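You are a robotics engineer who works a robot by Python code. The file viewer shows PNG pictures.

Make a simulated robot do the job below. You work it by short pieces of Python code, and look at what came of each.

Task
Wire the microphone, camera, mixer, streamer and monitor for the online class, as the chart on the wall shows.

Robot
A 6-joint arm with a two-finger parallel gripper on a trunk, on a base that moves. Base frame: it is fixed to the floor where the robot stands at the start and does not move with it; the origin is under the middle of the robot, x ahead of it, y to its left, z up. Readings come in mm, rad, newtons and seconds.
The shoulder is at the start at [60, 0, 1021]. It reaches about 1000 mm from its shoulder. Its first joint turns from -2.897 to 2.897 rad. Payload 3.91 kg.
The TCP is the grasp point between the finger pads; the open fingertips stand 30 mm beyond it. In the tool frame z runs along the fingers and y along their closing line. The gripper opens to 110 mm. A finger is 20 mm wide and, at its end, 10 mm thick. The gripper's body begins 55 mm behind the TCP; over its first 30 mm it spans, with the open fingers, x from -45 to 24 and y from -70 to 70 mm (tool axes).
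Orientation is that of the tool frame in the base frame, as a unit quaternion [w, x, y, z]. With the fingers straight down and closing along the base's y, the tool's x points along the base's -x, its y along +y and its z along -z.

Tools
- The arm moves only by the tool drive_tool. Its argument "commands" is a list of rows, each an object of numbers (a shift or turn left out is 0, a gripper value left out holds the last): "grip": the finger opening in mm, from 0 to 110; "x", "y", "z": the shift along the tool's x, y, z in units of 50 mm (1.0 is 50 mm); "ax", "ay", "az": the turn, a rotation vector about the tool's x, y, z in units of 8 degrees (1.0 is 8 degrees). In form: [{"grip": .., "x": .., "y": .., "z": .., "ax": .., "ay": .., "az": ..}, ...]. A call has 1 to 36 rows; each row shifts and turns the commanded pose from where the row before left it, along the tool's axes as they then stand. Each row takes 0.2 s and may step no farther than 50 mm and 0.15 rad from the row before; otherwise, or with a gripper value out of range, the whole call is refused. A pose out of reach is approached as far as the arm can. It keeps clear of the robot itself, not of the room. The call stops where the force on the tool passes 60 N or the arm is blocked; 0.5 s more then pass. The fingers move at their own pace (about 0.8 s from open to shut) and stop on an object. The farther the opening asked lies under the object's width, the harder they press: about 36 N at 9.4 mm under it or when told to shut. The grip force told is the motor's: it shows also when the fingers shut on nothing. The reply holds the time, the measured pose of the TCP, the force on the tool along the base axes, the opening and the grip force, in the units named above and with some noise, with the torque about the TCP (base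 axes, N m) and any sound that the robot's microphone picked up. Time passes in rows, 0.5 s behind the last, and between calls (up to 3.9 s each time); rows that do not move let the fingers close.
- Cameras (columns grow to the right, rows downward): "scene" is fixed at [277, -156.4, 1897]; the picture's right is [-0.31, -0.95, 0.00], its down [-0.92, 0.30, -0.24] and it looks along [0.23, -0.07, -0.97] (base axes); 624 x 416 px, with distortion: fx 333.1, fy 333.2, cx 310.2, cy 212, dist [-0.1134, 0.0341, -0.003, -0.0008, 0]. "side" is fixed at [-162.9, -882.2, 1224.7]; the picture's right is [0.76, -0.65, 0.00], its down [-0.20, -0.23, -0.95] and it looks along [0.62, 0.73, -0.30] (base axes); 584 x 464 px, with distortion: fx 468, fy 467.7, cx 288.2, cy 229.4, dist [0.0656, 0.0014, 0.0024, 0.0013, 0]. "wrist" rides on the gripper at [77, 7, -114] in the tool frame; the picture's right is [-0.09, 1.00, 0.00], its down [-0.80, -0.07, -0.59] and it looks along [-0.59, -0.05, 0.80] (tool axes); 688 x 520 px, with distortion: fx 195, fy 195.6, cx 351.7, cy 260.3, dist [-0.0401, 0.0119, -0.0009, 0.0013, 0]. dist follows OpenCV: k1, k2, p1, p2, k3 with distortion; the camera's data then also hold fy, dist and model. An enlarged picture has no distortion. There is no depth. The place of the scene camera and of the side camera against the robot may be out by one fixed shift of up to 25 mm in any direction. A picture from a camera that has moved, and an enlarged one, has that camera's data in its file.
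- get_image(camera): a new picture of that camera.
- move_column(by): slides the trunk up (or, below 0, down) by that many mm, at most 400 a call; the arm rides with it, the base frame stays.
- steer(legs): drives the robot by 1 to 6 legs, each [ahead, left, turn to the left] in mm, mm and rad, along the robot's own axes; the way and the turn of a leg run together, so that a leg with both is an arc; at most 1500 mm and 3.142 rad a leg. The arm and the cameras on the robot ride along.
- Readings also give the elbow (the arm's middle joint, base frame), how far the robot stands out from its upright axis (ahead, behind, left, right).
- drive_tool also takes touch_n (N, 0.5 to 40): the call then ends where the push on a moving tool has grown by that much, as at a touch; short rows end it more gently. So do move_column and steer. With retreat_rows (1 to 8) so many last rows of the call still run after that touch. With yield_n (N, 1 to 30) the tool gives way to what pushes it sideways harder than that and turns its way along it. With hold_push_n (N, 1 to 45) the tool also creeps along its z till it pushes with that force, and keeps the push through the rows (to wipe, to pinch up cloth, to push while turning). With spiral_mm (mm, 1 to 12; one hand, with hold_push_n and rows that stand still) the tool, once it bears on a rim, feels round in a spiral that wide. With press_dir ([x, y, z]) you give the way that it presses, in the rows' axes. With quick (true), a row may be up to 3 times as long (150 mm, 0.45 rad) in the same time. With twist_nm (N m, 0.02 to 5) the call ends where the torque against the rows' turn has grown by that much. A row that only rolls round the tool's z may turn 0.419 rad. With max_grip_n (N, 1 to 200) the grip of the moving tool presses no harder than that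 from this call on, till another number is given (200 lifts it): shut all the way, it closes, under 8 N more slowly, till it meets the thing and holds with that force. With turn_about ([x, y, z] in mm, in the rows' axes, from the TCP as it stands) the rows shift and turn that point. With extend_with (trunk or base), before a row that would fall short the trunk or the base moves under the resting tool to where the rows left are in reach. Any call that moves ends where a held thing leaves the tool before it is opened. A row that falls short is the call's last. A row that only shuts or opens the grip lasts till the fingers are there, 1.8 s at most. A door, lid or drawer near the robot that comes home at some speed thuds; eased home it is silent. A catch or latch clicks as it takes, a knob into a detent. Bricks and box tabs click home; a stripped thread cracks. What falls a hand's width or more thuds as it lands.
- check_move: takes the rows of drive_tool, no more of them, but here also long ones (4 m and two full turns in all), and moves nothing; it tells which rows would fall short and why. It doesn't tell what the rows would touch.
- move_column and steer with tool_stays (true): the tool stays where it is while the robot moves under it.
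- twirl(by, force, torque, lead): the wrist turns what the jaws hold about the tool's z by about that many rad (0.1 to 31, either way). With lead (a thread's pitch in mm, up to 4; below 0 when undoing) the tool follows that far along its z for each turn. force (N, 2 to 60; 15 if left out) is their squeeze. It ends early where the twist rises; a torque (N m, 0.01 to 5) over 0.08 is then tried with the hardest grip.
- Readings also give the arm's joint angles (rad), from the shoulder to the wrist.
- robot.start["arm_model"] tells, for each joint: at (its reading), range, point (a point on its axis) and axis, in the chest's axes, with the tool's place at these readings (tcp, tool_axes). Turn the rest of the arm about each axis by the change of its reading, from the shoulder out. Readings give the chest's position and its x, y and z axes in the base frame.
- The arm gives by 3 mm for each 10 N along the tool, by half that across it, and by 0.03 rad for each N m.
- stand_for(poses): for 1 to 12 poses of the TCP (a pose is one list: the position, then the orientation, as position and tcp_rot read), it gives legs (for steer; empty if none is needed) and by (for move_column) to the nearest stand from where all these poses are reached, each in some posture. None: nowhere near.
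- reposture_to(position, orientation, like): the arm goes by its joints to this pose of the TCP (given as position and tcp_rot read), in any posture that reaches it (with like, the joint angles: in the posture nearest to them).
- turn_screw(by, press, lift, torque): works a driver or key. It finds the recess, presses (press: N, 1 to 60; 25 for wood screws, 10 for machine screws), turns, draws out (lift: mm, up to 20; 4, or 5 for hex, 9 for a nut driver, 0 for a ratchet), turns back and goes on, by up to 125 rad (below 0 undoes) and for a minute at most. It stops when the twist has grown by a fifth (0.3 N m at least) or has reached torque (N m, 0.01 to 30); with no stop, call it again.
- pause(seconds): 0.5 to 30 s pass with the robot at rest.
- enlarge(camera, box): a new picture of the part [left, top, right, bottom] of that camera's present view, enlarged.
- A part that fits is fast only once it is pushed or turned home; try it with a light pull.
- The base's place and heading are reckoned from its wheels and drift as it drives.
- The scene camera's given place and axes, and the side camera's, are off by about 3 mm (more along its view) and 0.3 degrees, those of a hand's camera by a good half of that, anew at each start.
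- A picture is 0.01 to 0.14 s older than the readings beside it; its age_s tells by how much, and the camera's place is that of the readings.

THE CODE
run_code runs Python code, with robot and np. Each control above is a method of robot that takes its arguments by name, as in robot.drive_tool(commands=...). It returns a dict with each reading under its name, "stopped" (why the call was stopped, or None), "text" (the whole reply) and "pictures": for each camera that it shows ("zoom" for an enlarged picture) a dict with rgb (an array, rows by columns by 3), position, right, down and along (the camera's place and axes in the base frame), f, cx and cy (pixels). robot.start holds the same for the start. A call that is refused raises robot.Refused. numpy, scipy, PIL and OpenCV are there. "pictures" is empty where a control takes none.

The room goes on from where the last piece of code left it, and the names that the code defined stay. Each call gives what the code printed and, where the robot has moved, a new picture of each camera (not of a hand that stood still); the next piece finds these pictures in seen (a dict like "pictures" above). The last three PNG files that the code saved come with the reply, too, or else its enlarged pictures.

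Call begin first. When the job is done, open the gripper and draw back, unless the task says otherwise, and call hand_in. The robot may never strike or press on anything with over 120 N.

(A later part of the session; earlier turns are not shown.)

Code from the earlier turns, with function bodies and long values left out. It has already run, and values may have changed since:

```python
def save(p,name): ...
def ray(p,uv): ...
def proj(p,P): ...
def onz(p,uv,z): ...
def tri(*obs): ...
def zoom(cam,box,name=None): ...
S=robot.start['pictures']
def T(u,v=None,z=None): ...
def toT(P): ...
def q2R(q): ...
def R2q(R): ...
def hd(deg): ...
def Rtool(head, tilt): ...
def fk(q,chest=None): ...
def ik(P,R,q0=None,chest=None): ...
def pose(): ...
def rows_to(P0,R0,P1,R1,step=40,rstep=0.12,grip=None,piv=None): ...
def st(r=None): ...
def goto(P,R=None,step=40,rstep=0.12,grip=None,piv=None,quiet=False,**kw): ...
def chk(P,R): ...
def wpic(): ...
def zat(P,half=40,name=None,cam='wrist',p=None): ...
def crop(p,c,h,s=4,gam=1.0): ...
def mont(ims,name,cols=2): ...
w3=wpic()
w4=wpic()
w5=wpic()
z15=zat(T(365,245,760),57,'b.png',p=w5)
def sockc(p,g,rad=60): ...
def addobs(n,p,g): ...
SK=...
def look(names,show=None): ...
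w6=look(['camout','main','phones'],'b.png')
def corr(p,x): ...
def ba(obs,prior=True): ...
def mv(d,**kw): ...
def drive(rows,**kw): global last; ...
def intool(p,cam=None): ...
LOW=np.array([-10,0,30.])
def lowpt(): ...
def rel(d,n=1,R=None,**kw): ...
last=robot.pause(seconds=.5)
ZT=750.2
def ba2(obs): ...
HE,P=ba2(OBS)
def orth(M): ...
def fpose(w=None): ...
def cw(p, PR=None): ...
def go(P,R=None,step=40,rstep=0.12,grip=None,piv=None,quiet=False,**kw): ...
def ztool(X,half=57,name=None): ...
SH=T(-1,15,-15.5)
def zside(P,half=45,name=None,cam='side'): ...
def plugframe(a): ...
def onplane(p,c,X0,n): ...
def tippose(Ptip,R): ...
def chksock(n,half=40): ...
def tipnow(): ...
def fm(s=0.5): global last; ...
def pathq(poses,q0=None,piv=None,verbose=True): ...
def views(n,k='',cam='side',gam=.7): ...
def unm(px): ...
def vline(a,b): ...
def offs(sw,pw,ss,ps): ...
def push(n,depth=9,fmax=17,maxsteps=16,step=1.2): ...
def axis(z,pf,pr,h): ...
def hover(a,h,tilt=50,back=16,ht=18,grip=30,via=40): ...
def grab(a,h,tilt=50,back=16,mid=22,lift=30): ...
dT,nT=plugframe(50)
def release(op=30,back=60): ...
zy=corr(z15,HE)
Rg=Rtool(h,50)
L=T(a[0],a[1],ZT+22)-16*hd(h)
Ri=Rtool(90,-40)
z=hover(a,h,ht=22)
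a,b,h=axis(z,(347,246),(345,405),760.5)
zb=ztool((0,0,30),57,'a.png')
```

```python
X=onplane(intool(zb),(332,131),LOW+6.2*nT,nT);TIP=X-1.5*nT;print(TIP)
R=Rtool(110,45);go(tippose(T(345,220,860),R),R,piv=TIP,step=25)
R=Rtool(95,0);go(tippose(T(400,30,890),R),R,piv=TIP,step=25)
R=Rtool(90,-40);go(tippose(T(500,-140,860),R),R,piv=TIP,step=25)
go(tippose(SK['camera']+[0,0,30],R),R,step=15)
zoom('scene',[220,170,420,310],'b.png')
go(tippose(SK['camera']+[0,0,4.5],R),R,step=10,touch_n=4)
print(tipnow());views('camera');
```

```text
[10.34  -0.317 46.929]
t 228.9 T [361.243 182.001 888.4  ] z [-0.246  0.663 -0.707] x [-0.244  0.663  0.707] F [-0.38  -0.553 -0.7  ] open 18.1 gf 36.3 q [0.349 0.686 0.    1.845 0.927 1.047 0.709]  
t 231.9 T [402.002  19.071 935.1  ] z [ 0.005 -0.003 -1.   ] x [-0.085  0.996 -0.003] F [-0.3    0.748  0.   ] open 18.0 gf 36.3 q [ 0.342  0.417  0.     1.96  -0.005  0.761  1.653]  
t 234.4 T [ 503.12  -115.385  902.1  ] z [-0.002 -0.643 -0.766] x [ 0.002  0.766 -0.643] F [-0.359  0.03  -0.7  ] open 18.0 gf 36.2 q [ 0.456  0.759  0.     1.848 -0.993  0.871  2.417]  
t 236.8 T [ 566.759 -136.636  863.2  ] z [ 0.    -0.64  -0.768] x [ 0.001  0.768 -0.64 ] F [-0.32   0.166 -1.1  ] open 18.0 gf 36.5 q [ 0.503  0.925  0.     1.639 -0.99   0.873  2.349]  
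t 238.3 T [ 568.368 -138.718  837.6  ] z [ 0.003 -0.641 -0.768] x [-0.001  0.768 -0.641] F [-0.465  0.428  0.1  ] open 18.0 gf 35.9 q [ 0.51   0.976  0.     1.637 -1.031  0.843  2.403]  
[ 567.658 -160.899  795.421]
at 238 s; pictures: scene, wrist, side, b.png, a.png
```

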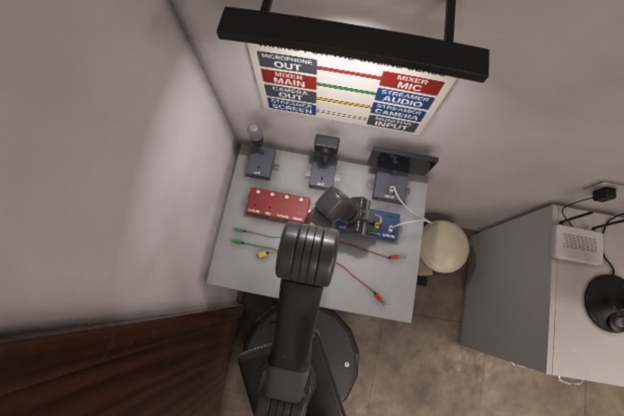

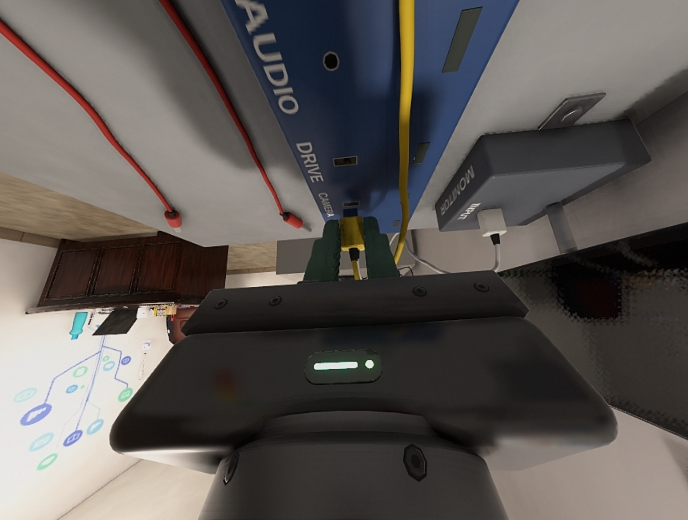

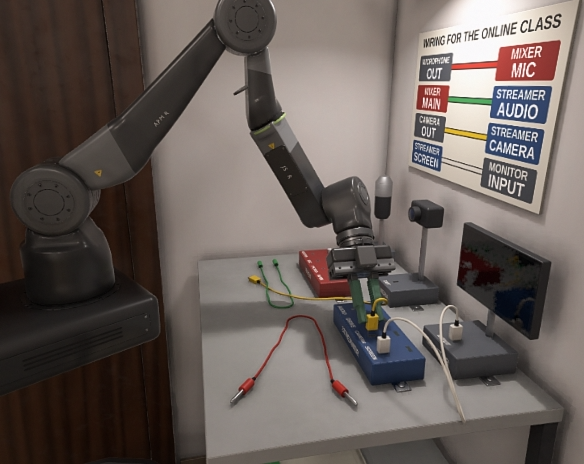

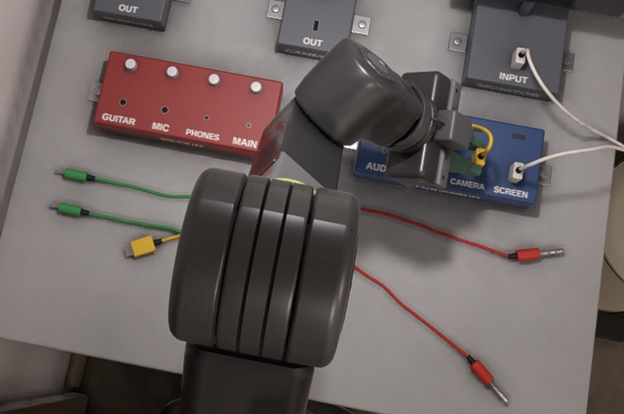

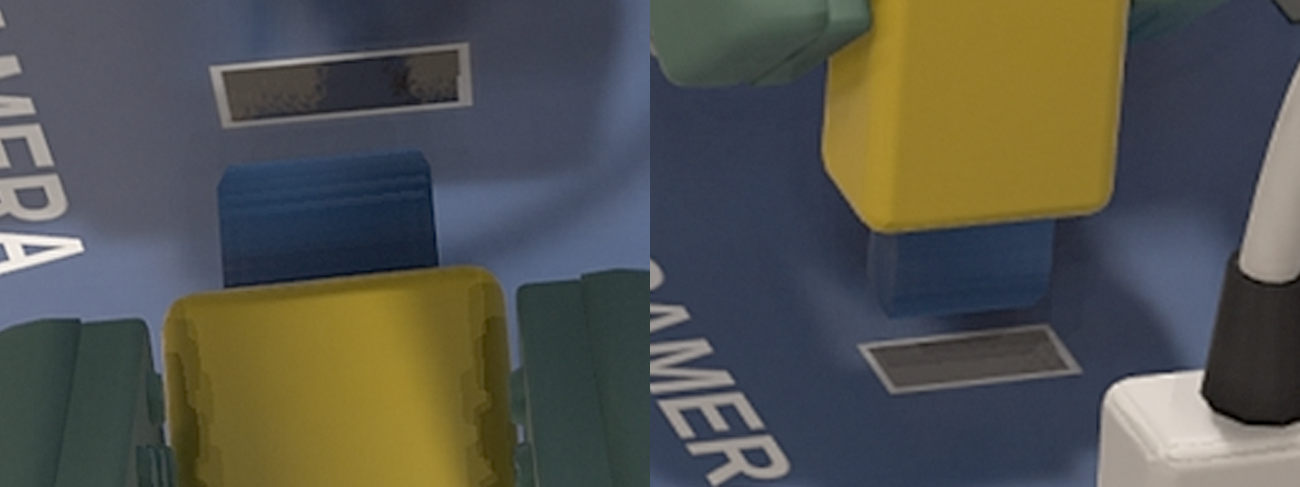

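```python
d=offs((342,85),(325,178),(969,358),(959,275));rel(d)
rel((0,0,-9),18,touch_n=4);print(tipnow(),fm())
if tipnow()[2]<789.8: print(push('camera',fmax=13))
views('camera');
```

```text
move by [1.291 0.338 0.   ]
  | stopped in row 10: the force on the tool changed by as much as was asked; the commanded pose now lies on the row's line, as far along as the tool got
[ 568.131 -160.386  790.623] [ 0.052  1.972 -0.1  ]
at 242 s; pictures: scene, wrist, side, a.png
```

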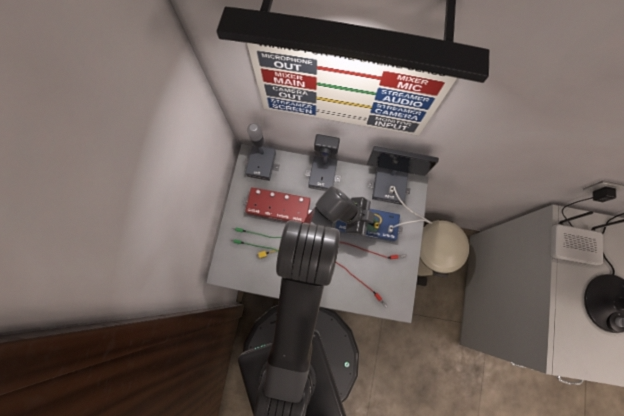

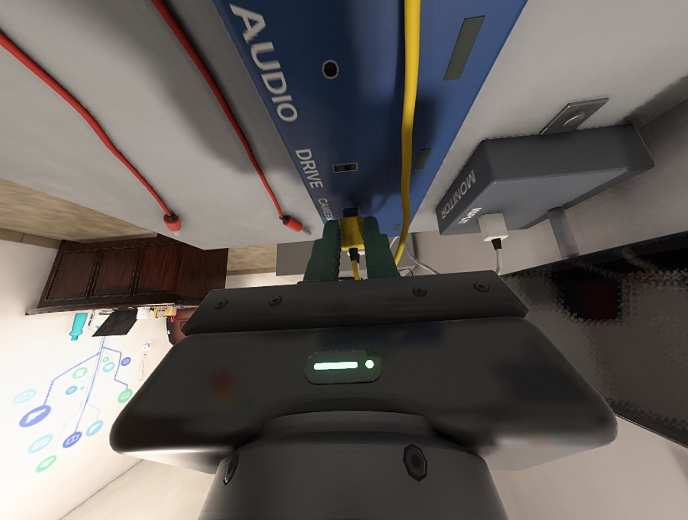

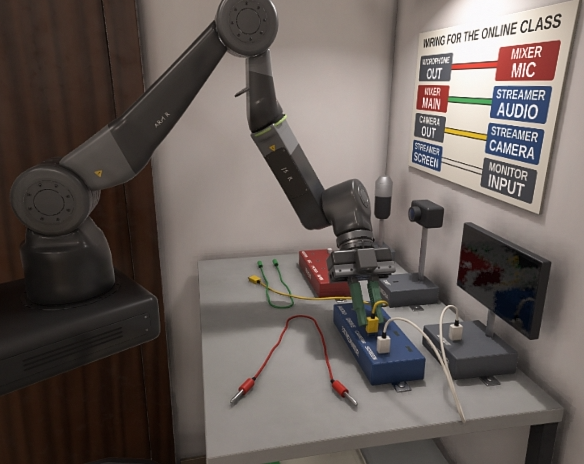

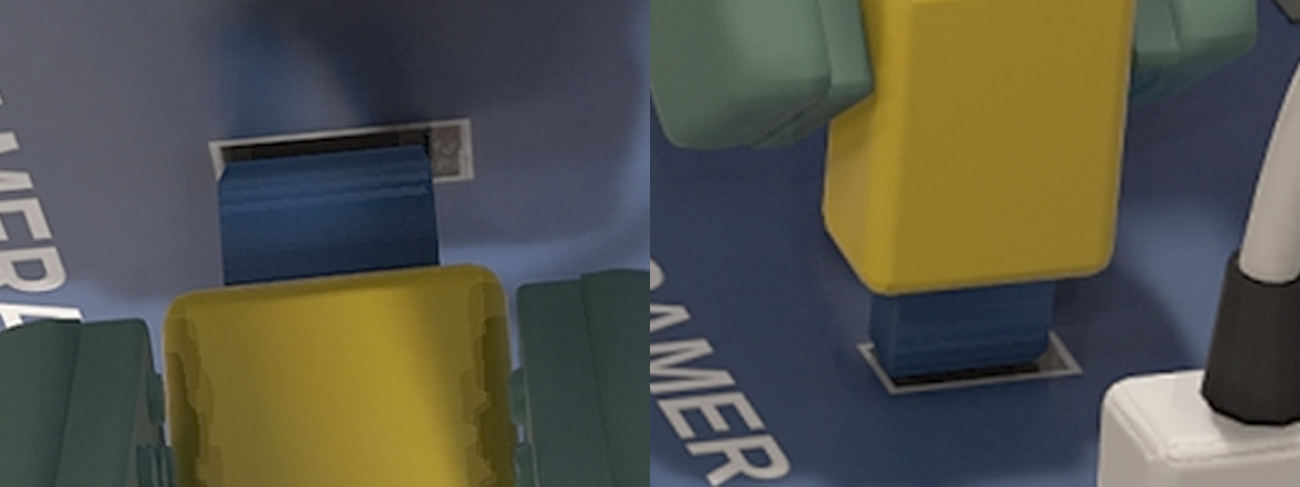

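```python
rel((0,0,2));rel((1.0,0.1,0));views('camera','1')
rel((0,0,-7),14,touch_n=4);print(tipnow(),fm())
views('camera');
```

```text
| stopped in row 6: the force on the tool changed by as much as was asked; the commanded pose now lies on the row's line, as far along as the tool got
[ 568.515 -161.384  790.707] [-0.601  0.467 -0.1  ]
at 245 s; pictures: scene, wrist, side, a1.png, a.png
```

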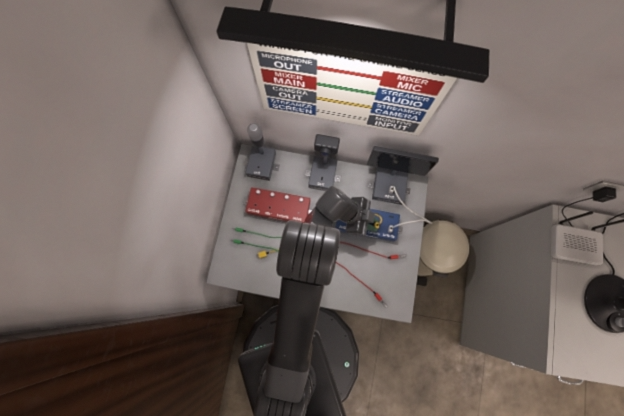

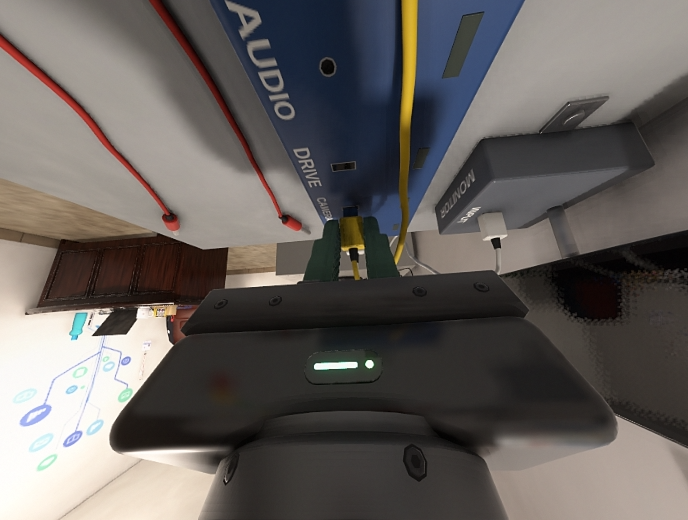

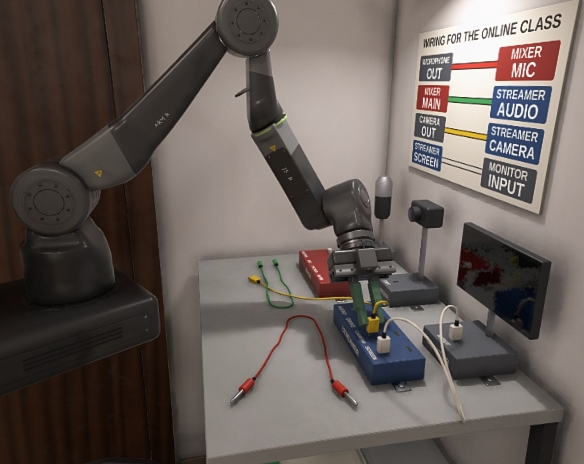

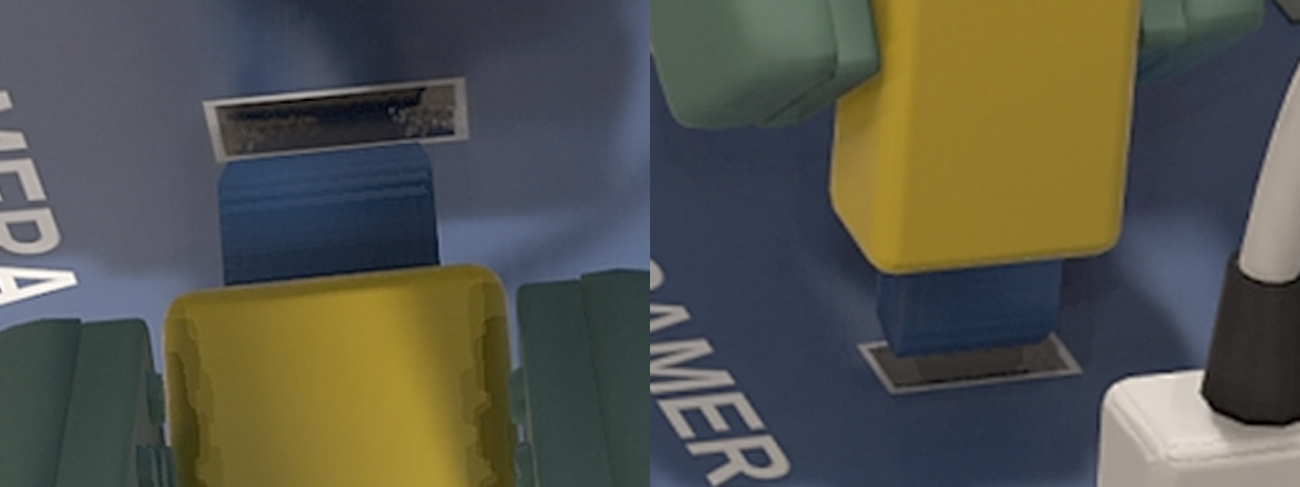

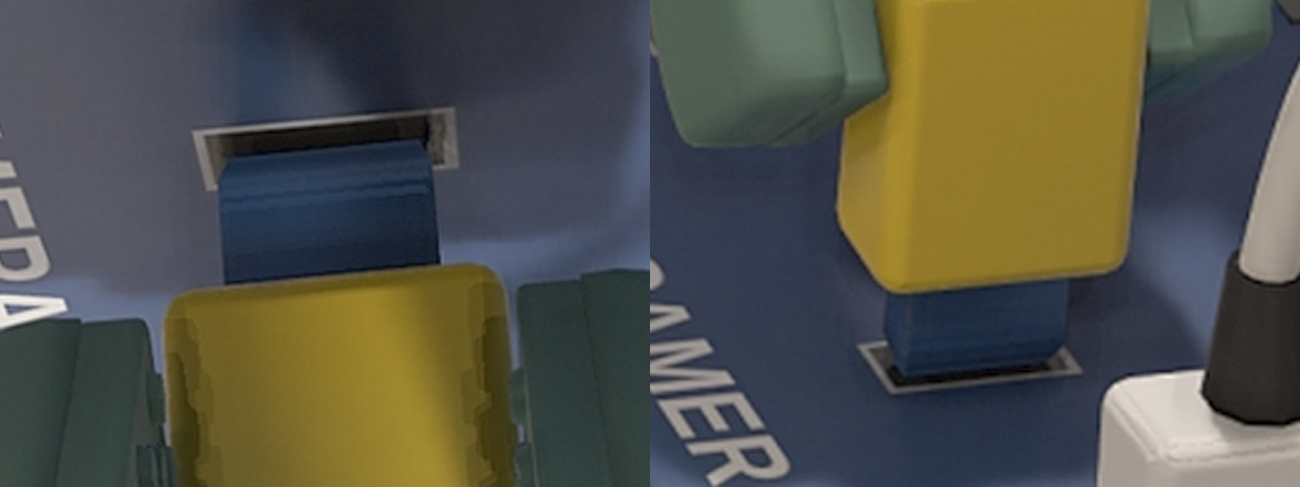

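```python
d=offs((326,148),(325,178),(969,358),(975,330))
rel((0,0.9,0.5))
rel((0,0,-5),10,touch_n=5);print(tipnow(),fm())
if tipnow()[2]<790: print(push('camera',fmax=13))
views('camera');
```

```text
move by [0.223 1.323 0.   ]
  | stopped in row 10: the force on the tool changed by as much as was asked; the commanded pose now lies on the row's line, as far along as the tool got
[ 569.631 -159.88   787.726] [-0.531  1.992 -0.6  ]
[ 569.496 -160.005  787.916] [-0.298  1.778  2.8  ] [ 0.017  0.032 -0.03 ]
[ 569.34  -159.556  787.057] [-0.328  1.419  5.   ] [-0.094  0.005 -0.02 ]
[ 568.632 -160.118  787.164] [0.274 0.951 5.2  ] [-0.067 -0.003 -0.02 ]
[ 568.682 -159.602  787.48 ] [-0.871  1.575  6.7  ] [-0.11   0.054 -0.06 ]
[ 568.669 -159.816  785.902] [ 0.201 -1.603  8.7  ] [-0.31   0.023  0.01 ]
[ 569.033 -159.627  783.521] [-0.223 -0.009  7.9  ] [-0.197  0.005  0.01 ]
  | heard: snap
[ 568.904 -159.917  782.439] [-0.707  0.866  7.5  ] [-0.139  0.003 -0.01 ]
[ 568.847 -160.167  781.49 ] [-0.994 -1.921  7.8  ] [-0.237 -0.005  0.   ]
[ 568.467 -159.704  781.31 ] [-1.253 -0.007 10.1  ] [-0.223 -0.009 -0.01 ]
[ 568.576 -159.644  781.939] [-1.476 -0.017 14.6  ] [-0.337  0.031 -0.06 ]
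True
at 260 s; pictures: scene, wrist, side, a.png
```

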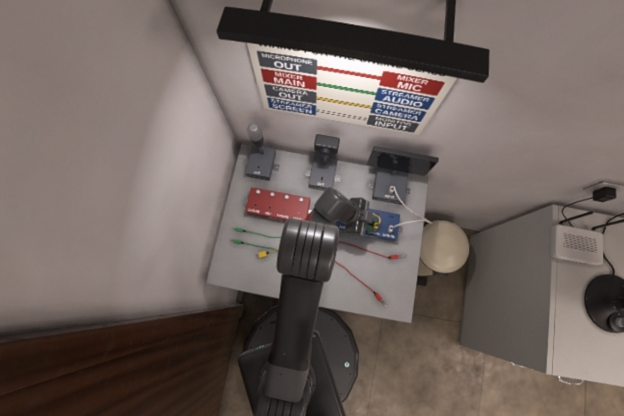

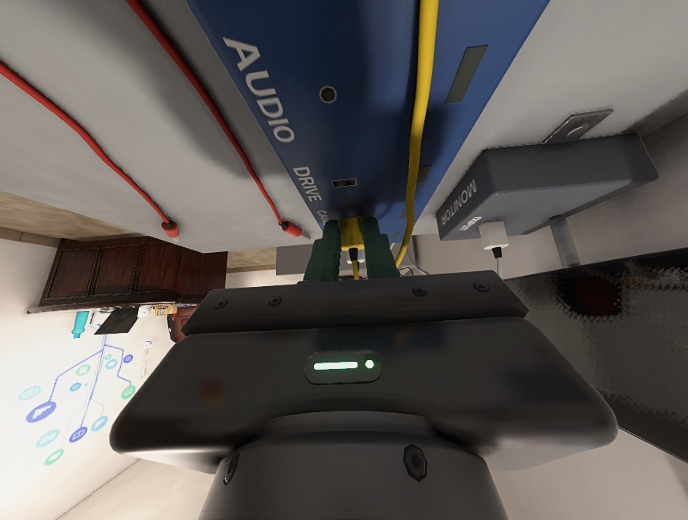

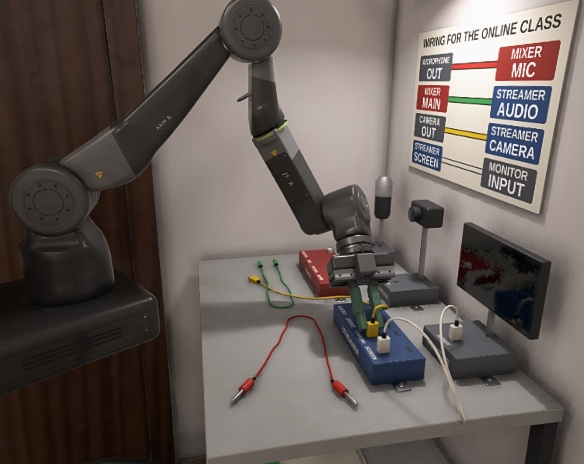

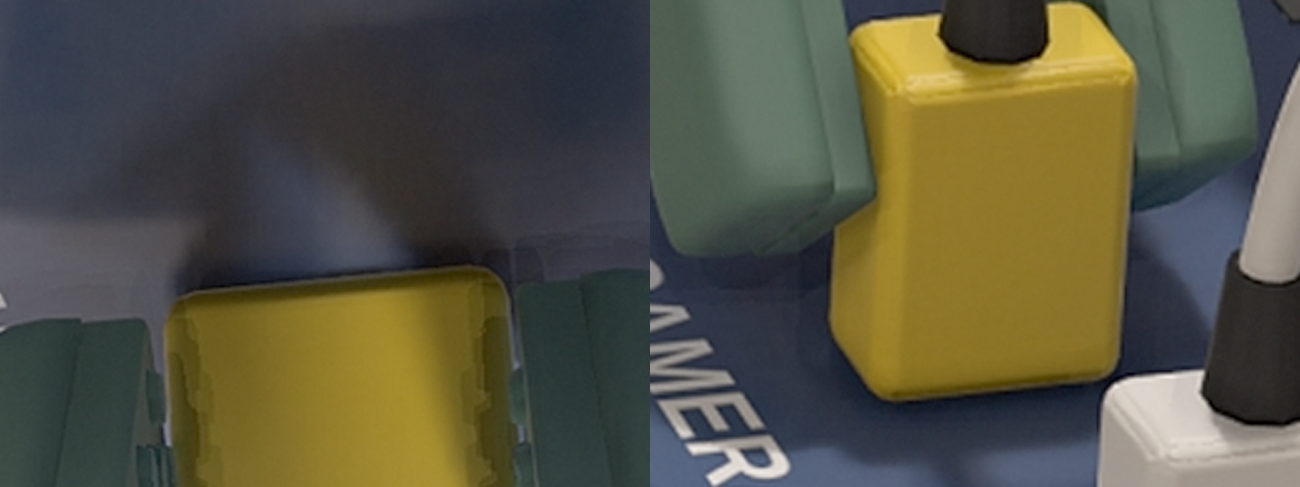

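```python
release(28,80)
rel((-20,0,50),2)
sc=dict(S['scene']);sc['position']=sc['position']+SH;sd=dict(S['side']);sd['position']=sd['position']+SH
for c in [(240,352),(319,332)]: print([toT(onz(sc,c,zz)).round() for zz in (820,880)])
print('chest corner',[toT(x) for x in tri((corr(w5,HE),(120,263)),(corr(w6,HE),(105,115)))[:1]])
print('lens',toT(tri((corr(w3,HE),(88,247)),(corr(w4,HE),(586,173)))[0]),toT(tri((sc,(325,146)),(sd,(412,212)))[0]))
print('mic top',toT(tri((sc,(254,128)),(sd,(385,177)))[0]))
for c in [(240,131),(625,85),(430,112)]: print('table left',toT(onz(corr(w5,HE),c,750)))
TIP=LOW+10*nT+27*dT
R=Rtool(180,-40);G=tippose(SK['camera']+[0,0,-9.5],R);pre=G-60*R[:,2]
ch=np.array(last['chest position'])
for dz in (0,-100,-150):
    for n in ('camera','audio','main','camout','mic','micout'):
        q,e=ik(tippose(SK[n],R),R,[0.5,.7,0,1.5,0,.4,0],ch+[0,0,dz]);print(dz,n,q.round(2),round(e,1))
```

```text
[-2.942  0.773  5.9  ]
[-0.572  0.827  2.4  ]
  | mean force: [-0.31, 0.85, 1.39]
t 266.2 T [569.104 -86.541 883.   ] z [ 0.001 -0.645 -0.764] x [-0.006  0.764 -0.645] F [0.099 0.855 0.2  ] open 27.9 gf 0.1 q [ 0.394  0.887  0.     1.628 -0.906  0.953  2.342]  
[array([100., 188., 820.]), array([112., 178., 880.])]
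[array([205., -37., 820.]), array([212., -34., 880.])]
chest corner [array([129.339, 185.144, 789.875])]
lens [723.743  45.602 930.137] [741.005  53.131 948.156]
mic top [756.905 268.503 977.464]
table left [281.786 365.912 750.   ]
table left [804.47 360.02 750.  ]
table left [555.842 358.424 750.   ]
0 camera [ 0.86  0.88  0.    1.92 -0.62 -0.39  0.31] 0.0
0 audio [ 0.57  0.84  0.    1.95 -0.13 -0.36  0.07] 0.0
0 main [ 0.21  0.81  0.    1.81  0.88 -0.25 -0.64] 0.0
0 camout [ 0.39  0.95  0.    1.5   0.45 -0.04 -0.36] 13.7
0 mic [ 0.06  0.82  0.    1.68  1.51 -0.28 -1.16] 0.0
0 micout [ 0.09  1.03  0.    1.52 -1.81  0.27  2.15] 0.0
-100 camera [ 0.89  0.6   0.    1.68  0.91  0.31 -1.18] 0.0
-100 audio [ 0.59  0.58  0.    1.98 -0.41 -0.13  0.34] 0.0
-100 main [ 0.48  0.56  0.    1.85  2.66 -0.04 -2.64] 0.0
-100 camout [ 0.56  0.77  0.    1.65 -2.31 -0.05  2.27] 1.8
-100 mic [ 0.15  0.63  0.    1.98 -2.1   0.26  2.39] 0.0
-100 micout [ 0.01  0.86  0.    1.5  -1.14  0.34  1.51] 0.0
-150 camera [ 0.86  0.5   0.    1.67  0.67  0.37 -0.91] 0.0
-150 audio [ 0.58  0.45  0.    1.83  0.3   0.17 -0.35] 0.0
-150 main [ 0.44  0.47  0.    2.02 -2.32  0.06  2.37] 0.0
-150 camout [ 0.36  0.68  0.    1.58 -0.45  0.21  0.55] 0.0
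-150 mic [ 0.07  0.52  0.    1.97 -1.57  0.27  1.91] 0.0
-150 micout [-0.02  0.78  0.    1.44 -0.88  0.43  1.24] 0.0
at 267 s; pictures: scene, wrist, side
```

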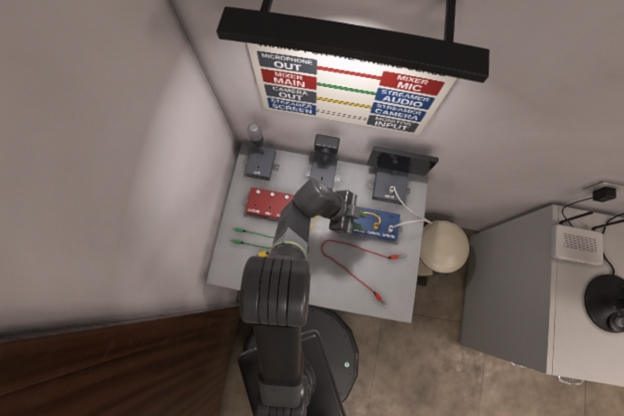

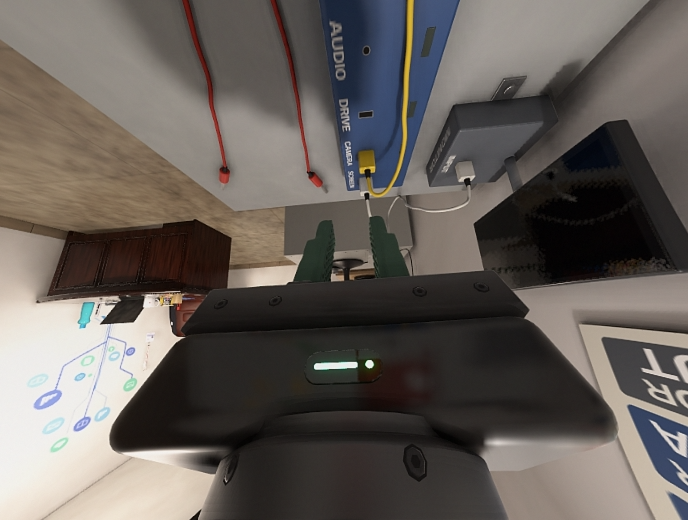

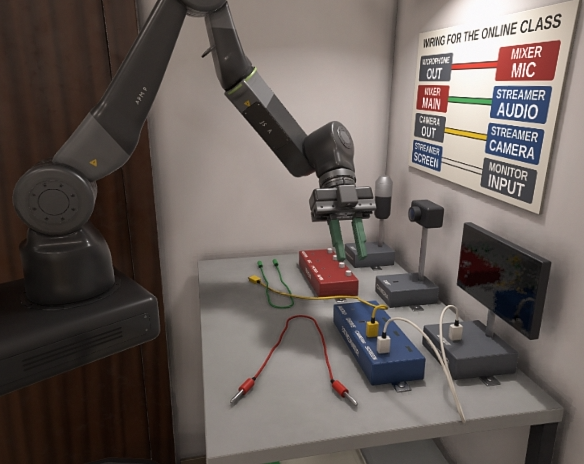

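```python
go(T(490,-100,950),Rtool(180,0))
last=robot.move_column(by=-250,tool_stays=True);print(last['text']);st()
pathq([(pre+[0,0,30],R),(G,R),(G+[0,0,40],R),(tippose(SK['camout']+[0,0,30],R),R),(tippose(SK['camout']+[0,0,-10],R),R),(tippose(SK['main']+[0,0,-10],R),R),(tippose(SK['audio']+[0,0,-10],R),R),(tippose(SK['mic']+[0,0,-10],R),R),(tippose(SK['micout']+[0,0,-10],R),R)])
```

```text
t 270.5 T [ 491.395 -100.386  949.3  ] z [-0.002  0.001 -1.   ] x [-1.     0.     0.002] F [-0.786  0.594  0.   ] open 27.9 gf 0.0 q [ 0.648  0.574  0.     1.63  -0.002  0.935 -0.141]  
t: 274.6
position: [381.3, -325.5, 949.7]
tcp_rot: [-0.001, 0.25, 0.968, -0.001]
contact_force: [-0.1, 0.2, -0.1]
moment: [-0.01, 0.01, -0.01]
opening: 27.9
grip_force: 0.2
joint angles: [0.648, 0.328, 0.0, 1.213, -0.002, 1.599, -0.138]
elbow: [131.9, -56.8, 1196.4]
trunk travel left (down, up): [-186.0, 354.0]
robot x, y, heading: [0.4, 1.1, 0.005]
stands out: [467.0, 280.0, 280.0, 386.0]
chest position: [0.4, -0.9, 773.0]
chest axes: [[1.0, 0.0, -0.0005], [0.0, 1.0, 0.0008], [0.0005, -0.0008, 1.0]]
t 274.6 T [ 491.211 -100.26   949.7  ] z [-0.001 -0.002 -1.   ] x [-1.     0.     0.001] F [-0.184  0.127 -0.1  ] open 27.9 gf 0.2 q [ 0.648  0.328  0.     1.213 -0.002  1.599 -0.138]  
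q [ 0.87  0.2   0.    1.58  0.35  0.72 -0.55] min|q6| 0.72 max|q6| 1.54 max|q5| 0.35 max|q7| 0.55 maxq4 1.58 e 0.0 elbow [  87.   17. 1204.] wrist [ 380. -160. 1058.]
q [ 0.84  0.36  0.    1.61  0.42  0.54 -0.63] min|q6| 0.54 max|q6| 0.71 max|q5| 0.42 max|q7| 0.63 maxq4 1.61 e 0.0 elbow [ 153.   -5. 1193.] wrist [ 419. -160.  982.]
q [ 0.83  0.31  0.    1.56  0.36  0.63 -0.55] min|q6| 0.55 max|q6| 0.63 max|q5| 0.42 max|q7| 0.62 maxq4 1.61 e 0.0 elbow [ 133.    3. 1198.] wrist [ 419. -160. 1022.]
q [ 0.35  0.51  0.    1.38 -0.19  0.56  0.28] min|q6| 0.54 max|q6| 0.61 max|q5| 0.33 max|q7| 0.49 maxq4 1.56 e 0.0 elbow [ 219.   56. 1172.] wrist [ 554.   43. 1021.]
q [ 0.35  0.56  0.    1.45 -0.22  0.46  0.32] min|q6| 0.46 max|q6| 0.55 max|q5| 0.22 max|q7| 0.32 maxq4 1.45 e 0.0 elbow [ 236.   58. 1164.] wrist [554.  43. 981.]
q [ 0.18  0.3   0.    1.88 -0.65  0.35  0.87] min|q6| 0.35 max|q6| 0.44 max|q5| 0.65 max|q7| 0.87 maxq4 1.88 e 0.0 elbow [ 129.   56. 1198.] wrist [418.  98. 981.]
q [ 0.57  0.3   0.    1.75  0.11  0.39 -0.16] min|q6| 0.32 max|q6| 0.39 max|q5| 0.61 max|q7| 0.82 maxq4 1.88 e 0.0 elbow [ 131.   25. 1199.] wrist [419. -60. 981.]
q [-0.04  0.37  0.    1.82 -0.83  0.47  1.21] min|q6| 0.32 max|q6| 0.47 max|q5| 0.83 max|q7| 1.21 maxq4 1.88 e 0.0 elbow [ 146.   86. 1192.] wrist [419. 199. 981.]
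q [-0.04  0.68  0.    1.32 -0.61  0.62  0.95] min|q6| 0.47 max|q6| 0.62 max|q5| 0.82 max|q7| 1.19 maxq4 1.79 e 0.0 elbow [ 250.  148. 1140.] wrist [554. 270. 981.]
at 275 s; pictures: scene, wrist, side
```

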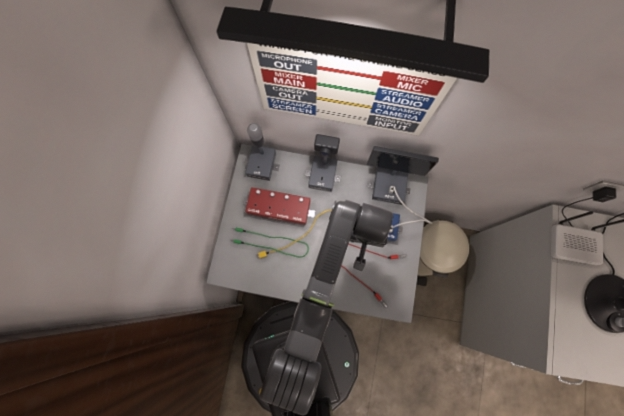

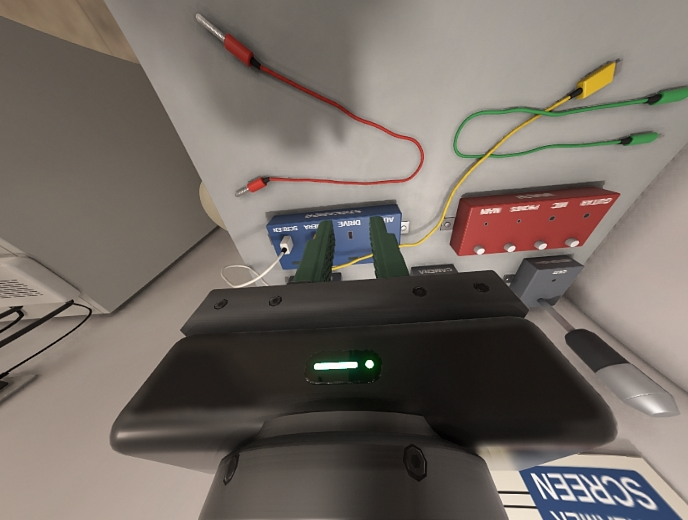

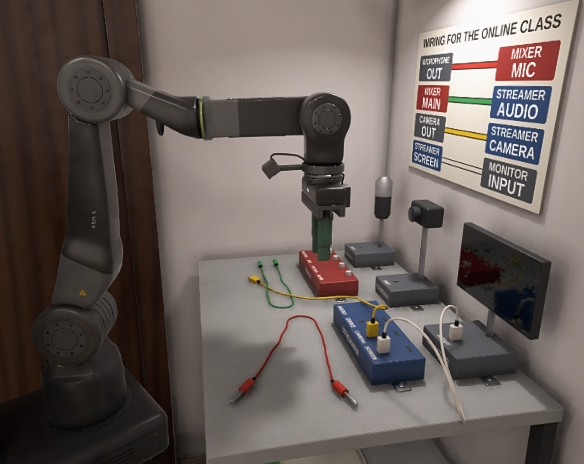

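```python
go(pre+[0,0,30],R,grip=28);go(pre,R,quiet=True);go(G-30*R[:,2],R,step=15)
z=cw(ztool(TIP,57,'a.png'));zside(SK['camera']+[0,0,25],50,'b.png')
for X in [(0,0,0),(-9.2,5.5,1),(-9.2,-5.5,1),(-9.2,5.5,25),(-9.2,-5.5,25)]: print(X,proj(z,SK['camera']+T(X)))
```

```text
t 276.7 T [ 512.073 -159.459  899.6  ] z [ 0.641 -0.    -0.768] x [-0.768  0.002 -0.641] F [ 0.028 -0.67   0.2  ] open 27.9 gf 0.1 q [ 0.866  0.199  0.     1.583  0.351  0.726 -0.548]  
t 278.2 T [ 532.05  -160.865  847.7  ] z [ 0.64   0.002 -0.768] x [-0.768  0.    -0.64 ] F [-0.106  0.398 -0.8  ] open 27.9 gf 0.0 q [ 0.853  0.3    0.     1.616  0.401  0.599 -0.609]  
(0, 0, 0) [353.927 240.764]
(-9.2, 5.5, 1) [387.    210.721]
(-9.2, -5.5, 1) [313.53  217.841]
(-9.2, 5.5, 25) [399.236 359.319]
(-9.2, -5.5, 25) [323.199 366.204]
at 278 s; pictures: scene, wrist, side, a.png, b.png
```

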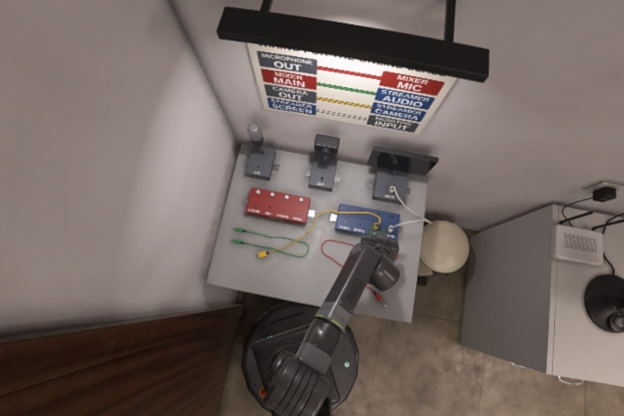

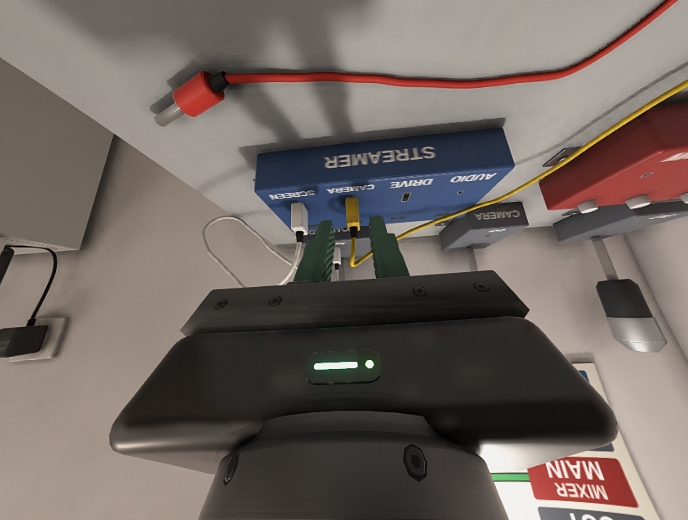

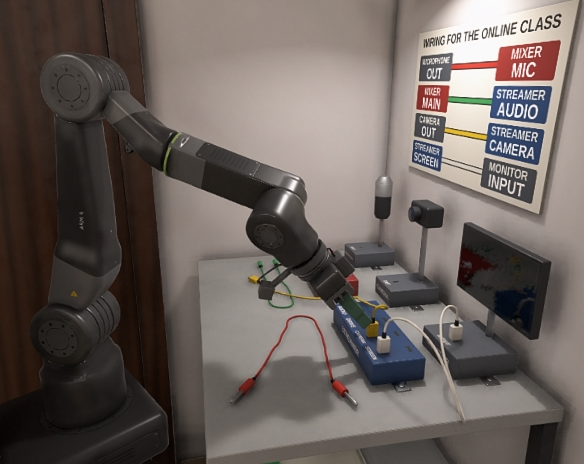

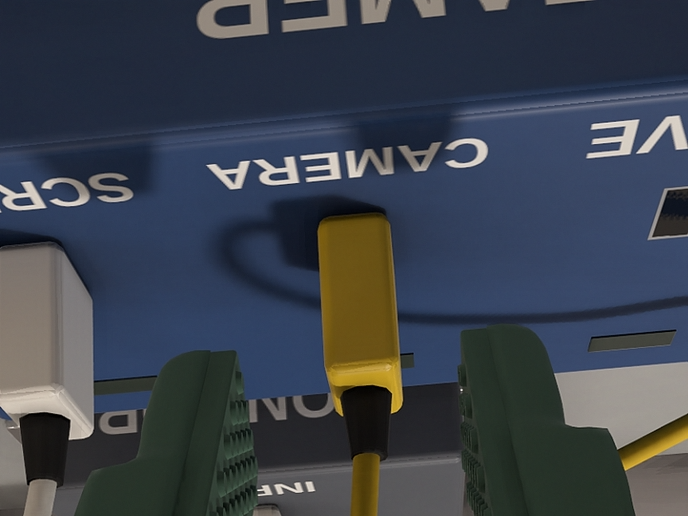

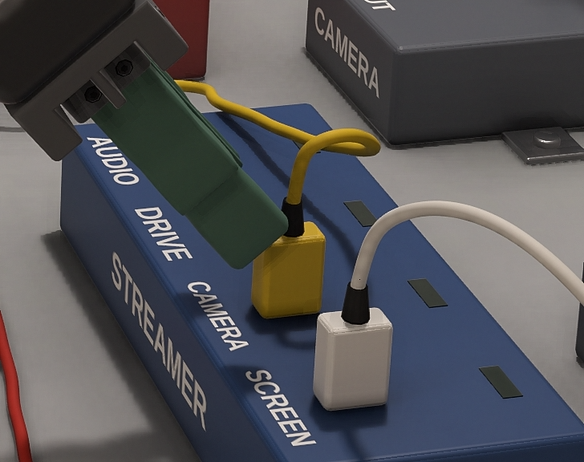

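```python
P,Rn=fpose();d=toT(G-P);d[1]+=0.3;print(d)
go(P+T(d),R,step=8,touch_n=6)
assert not last['stopped']
drive([dict(grip=16)]);drive([dict(grip=8.5)]);print(fm(),last['opening'],last['grip_force'])
drive([dict(grip=0)]);print(fm(),last['opening'],last['grip_force'],tipnow())
Pg,Rg=fpose();TIP=Rg.T@(SK['camera']+[0,0,-9]-Pg);print(TIP)
for i in range(12):
    F=toT(last['contact_force']);lat=np.clip(F[:2]*0.08,-.3,.3)*(np.abs(F[:2])>1.5)
    rel((lat[0],lat[1],1.5),2,touch_n=20);F=fm();t=tipnow();print(t,F)
    if F[2]<-20 or t[2]>793:break
views('camera');
```

```text
[ 18.499   1.467 -23.606]
t 279.8 T [ 552.935 -159.368  825.   ] z [ 0.648 -0.005 -0.761] x [-0.761  0.004 -0.648] F [ 1.301 -0.08  -0.6  ] open 27.9 gf 0.0 q [ 0.827  0.361  0.     1.614  0.407  0.522 -0.604]  
  | mean force: [-0.1, -0.21, -0.3]
  | mean force: [-0.25, -0.34, 0.12]
[ 0.076 -0.758 -0.4  ] 10.4 10.5
  | mean force: [0.47, -0.88, 0.13]
[ 1.542 -1.547 -0.3  ] 9.9 32.6 [ 569.037 -160.016  780.665]
[15.672  0.331 42.349]
[ 567.366 -159.683  781.76 ] [ 2.202 -1.296 -3.8  ]
[ 566.517 -159.581  782.963] [ 0.424 -1.594 -8.2  ]
[ 566.278 -159.078  783.609] [-0.799 -1.242 -8.8  ]
[ 566.78  -159.164  785.819] [-0.964 -1.562 -7.8  ]
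  | heard: pop
[ 566.628 -159.726  790.079] [-0.03  -0.359  2.4  ]
[ 566.17  -158.796  790.733] [ 0.843 -0.905 -0.5  ]
[ 566.586 -159.82   792.757] [ 0.127  0.184 -0.2  ]
[ 566.205 -158.822  793.58 ] [-0.359  0.03  -0.7  ]
at 293 s; pictures: scene, wrist, side, a.png
```

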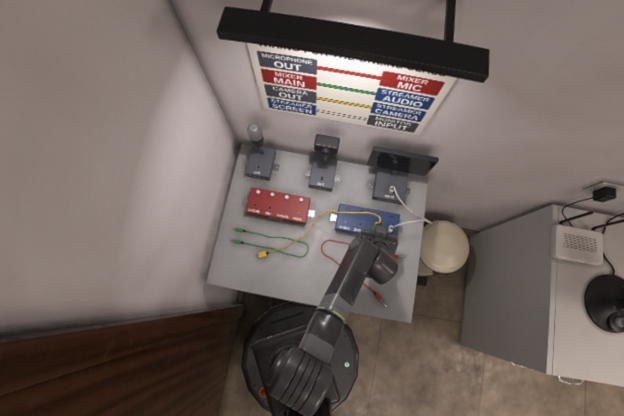

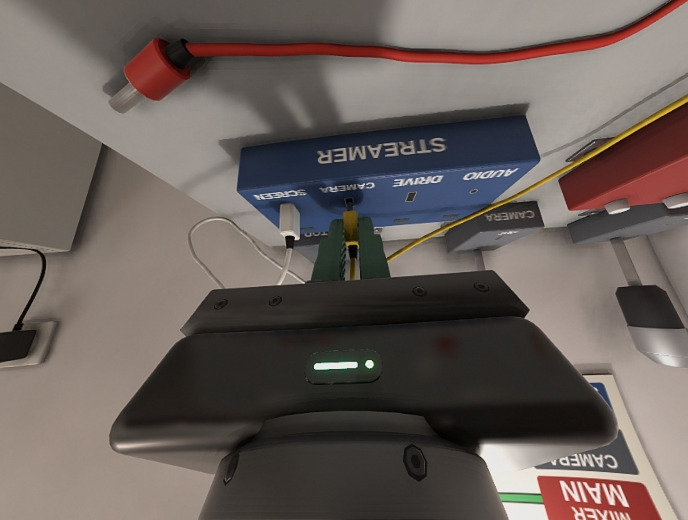

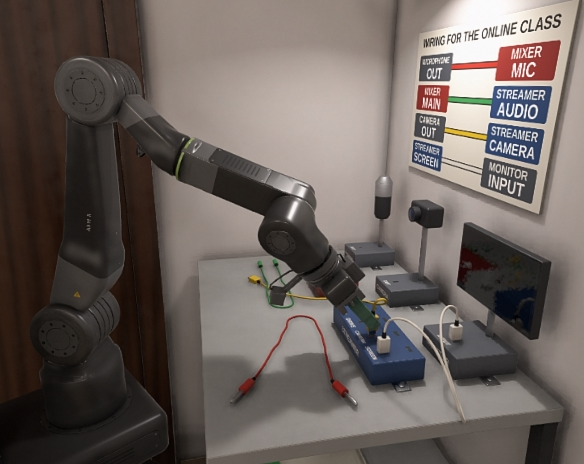

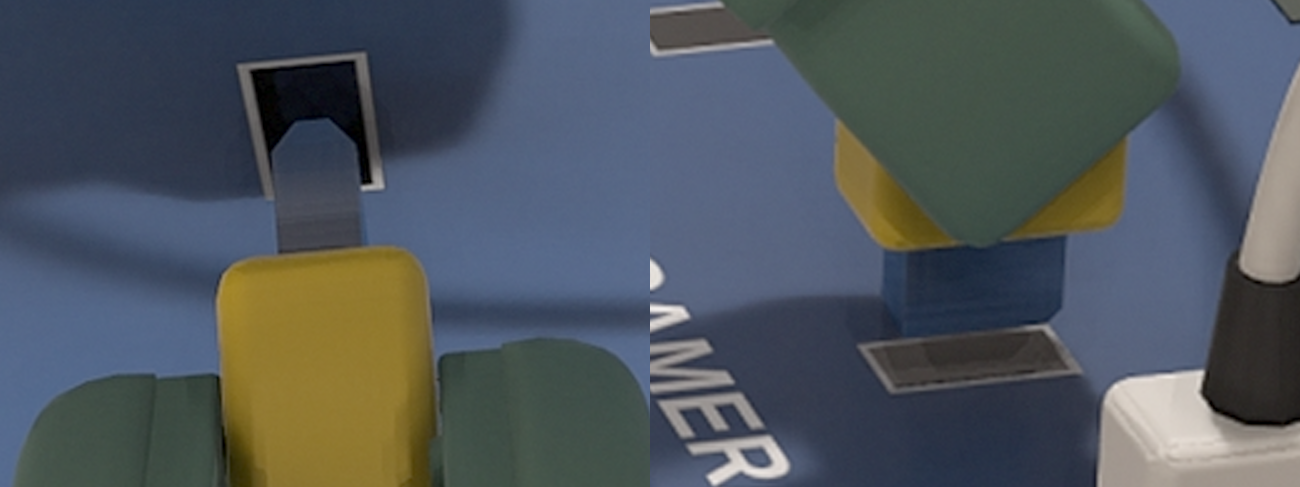

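```python
R=Rtool(180,-40)
go(tippose(SK['camera']+[0,0,35],R),R,step=20)
go(tippose(T(640,-20,835),R),R,step=20)
go(tippose(SK['camout']+[0,0,20],R),R,step=15,touch_n=5)
go(tippose(SK['camout']+[0,0,4.5],R),R,step=10,touch_n=4)
zoom('scene',[220,130,420,280],'b.png')
print(tipnow());views('camout');
```

```text
t 293.9 T [ 553.294 -159.398  868.4  ] z [ 0.644  0.    -0.765] x [-0.765 -0.002 -0.644] F [-0.272  0.078 -0.1  ] open 9.8 gf 32.8 q [ 0.829  0.311  0.     1.55   0.351  0.637 -0.539]  
t 296.7 T [626.081 -21.997 877.6  ] z [ 0.644  0.    -0.765] x [-0.765 -0.002 -0.644] F [-0.088 -0.048 -0.5  ] open 9.8 gf 33.0 q [ 0.473  0.374  0.     1.51  -0.042  0.559  0.058]  
t 300.9 T [687.053  44.416 850.6  ] z [ 0.644  0.    -0.765] x [-0.765 -0.002 -0.644] F [-0.02  -0.583  0.1  ] open 9.8 gf 32.7 q [ 0.347  0.527  0.     1.401 -0.204  0.529  0.297]  
t 301.9 T [688.77   42.965 839.3  ] z [ 0.641  0.006 -0.767] x [-0.767  0.004 -0.641] F [ 0.011  0.806 -0.2  ] open 9.8 gf 32.6 q [ 0.354  0.545  0.     1.41  -0.192  0.501  0.288]  
[703.654  43.04  796.463]
at 302 s; pictures: scene, wrist, side, b.png, a.png
```

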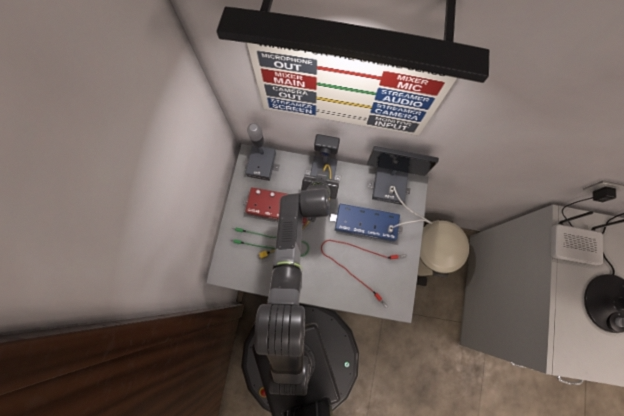

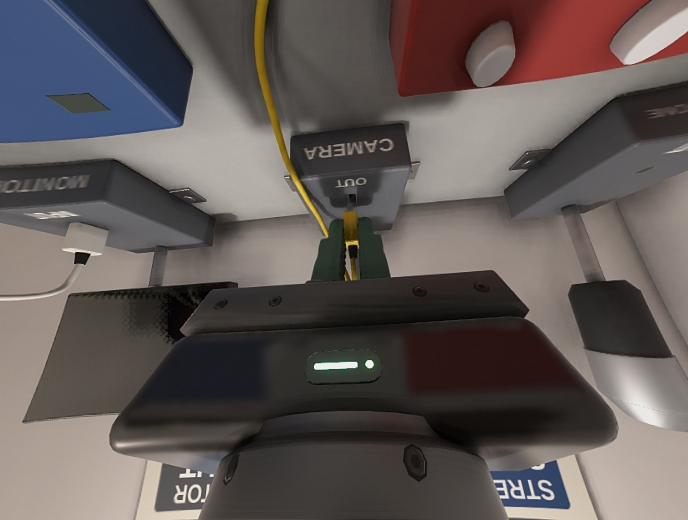

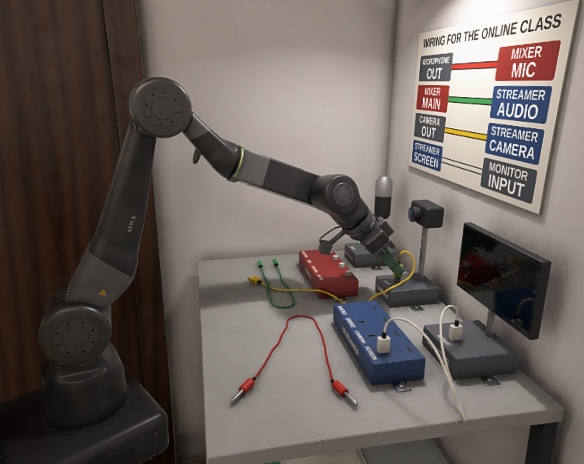

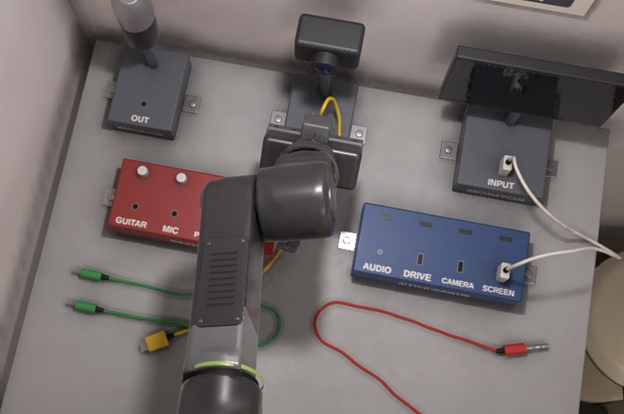

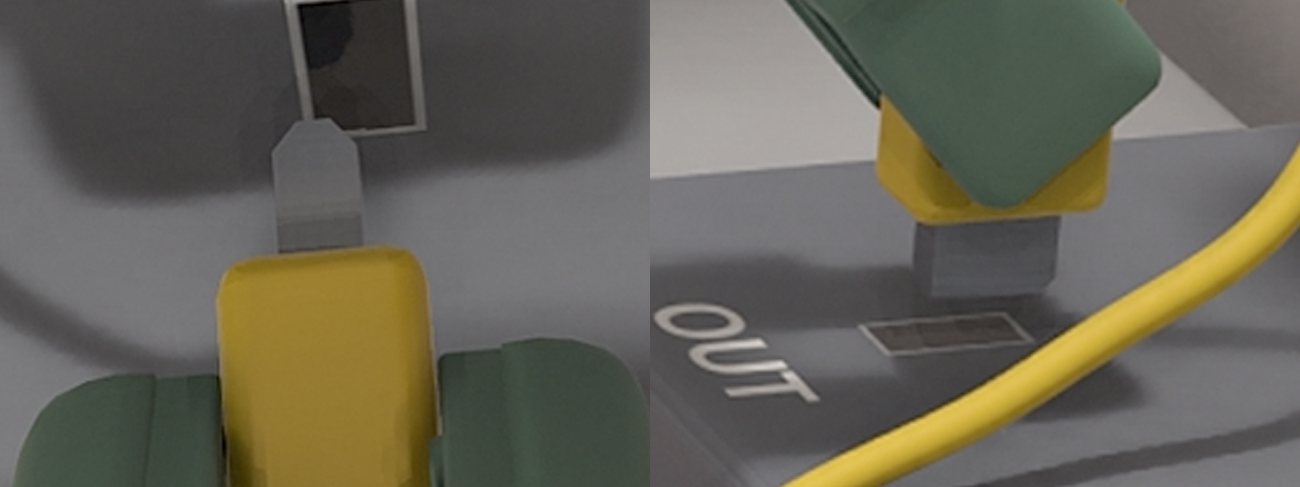

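```python
d=offs((356,64),(315,155),(946,333),(986,268));rel(d+[0,0,-2.5])
print(tipnow());views('camout');
```

```text
move by [-2.157  2.672  0.   ]
[700.402  46.818 792.839]
at 302 s; pictures: scene, wrist, side, a.png
```

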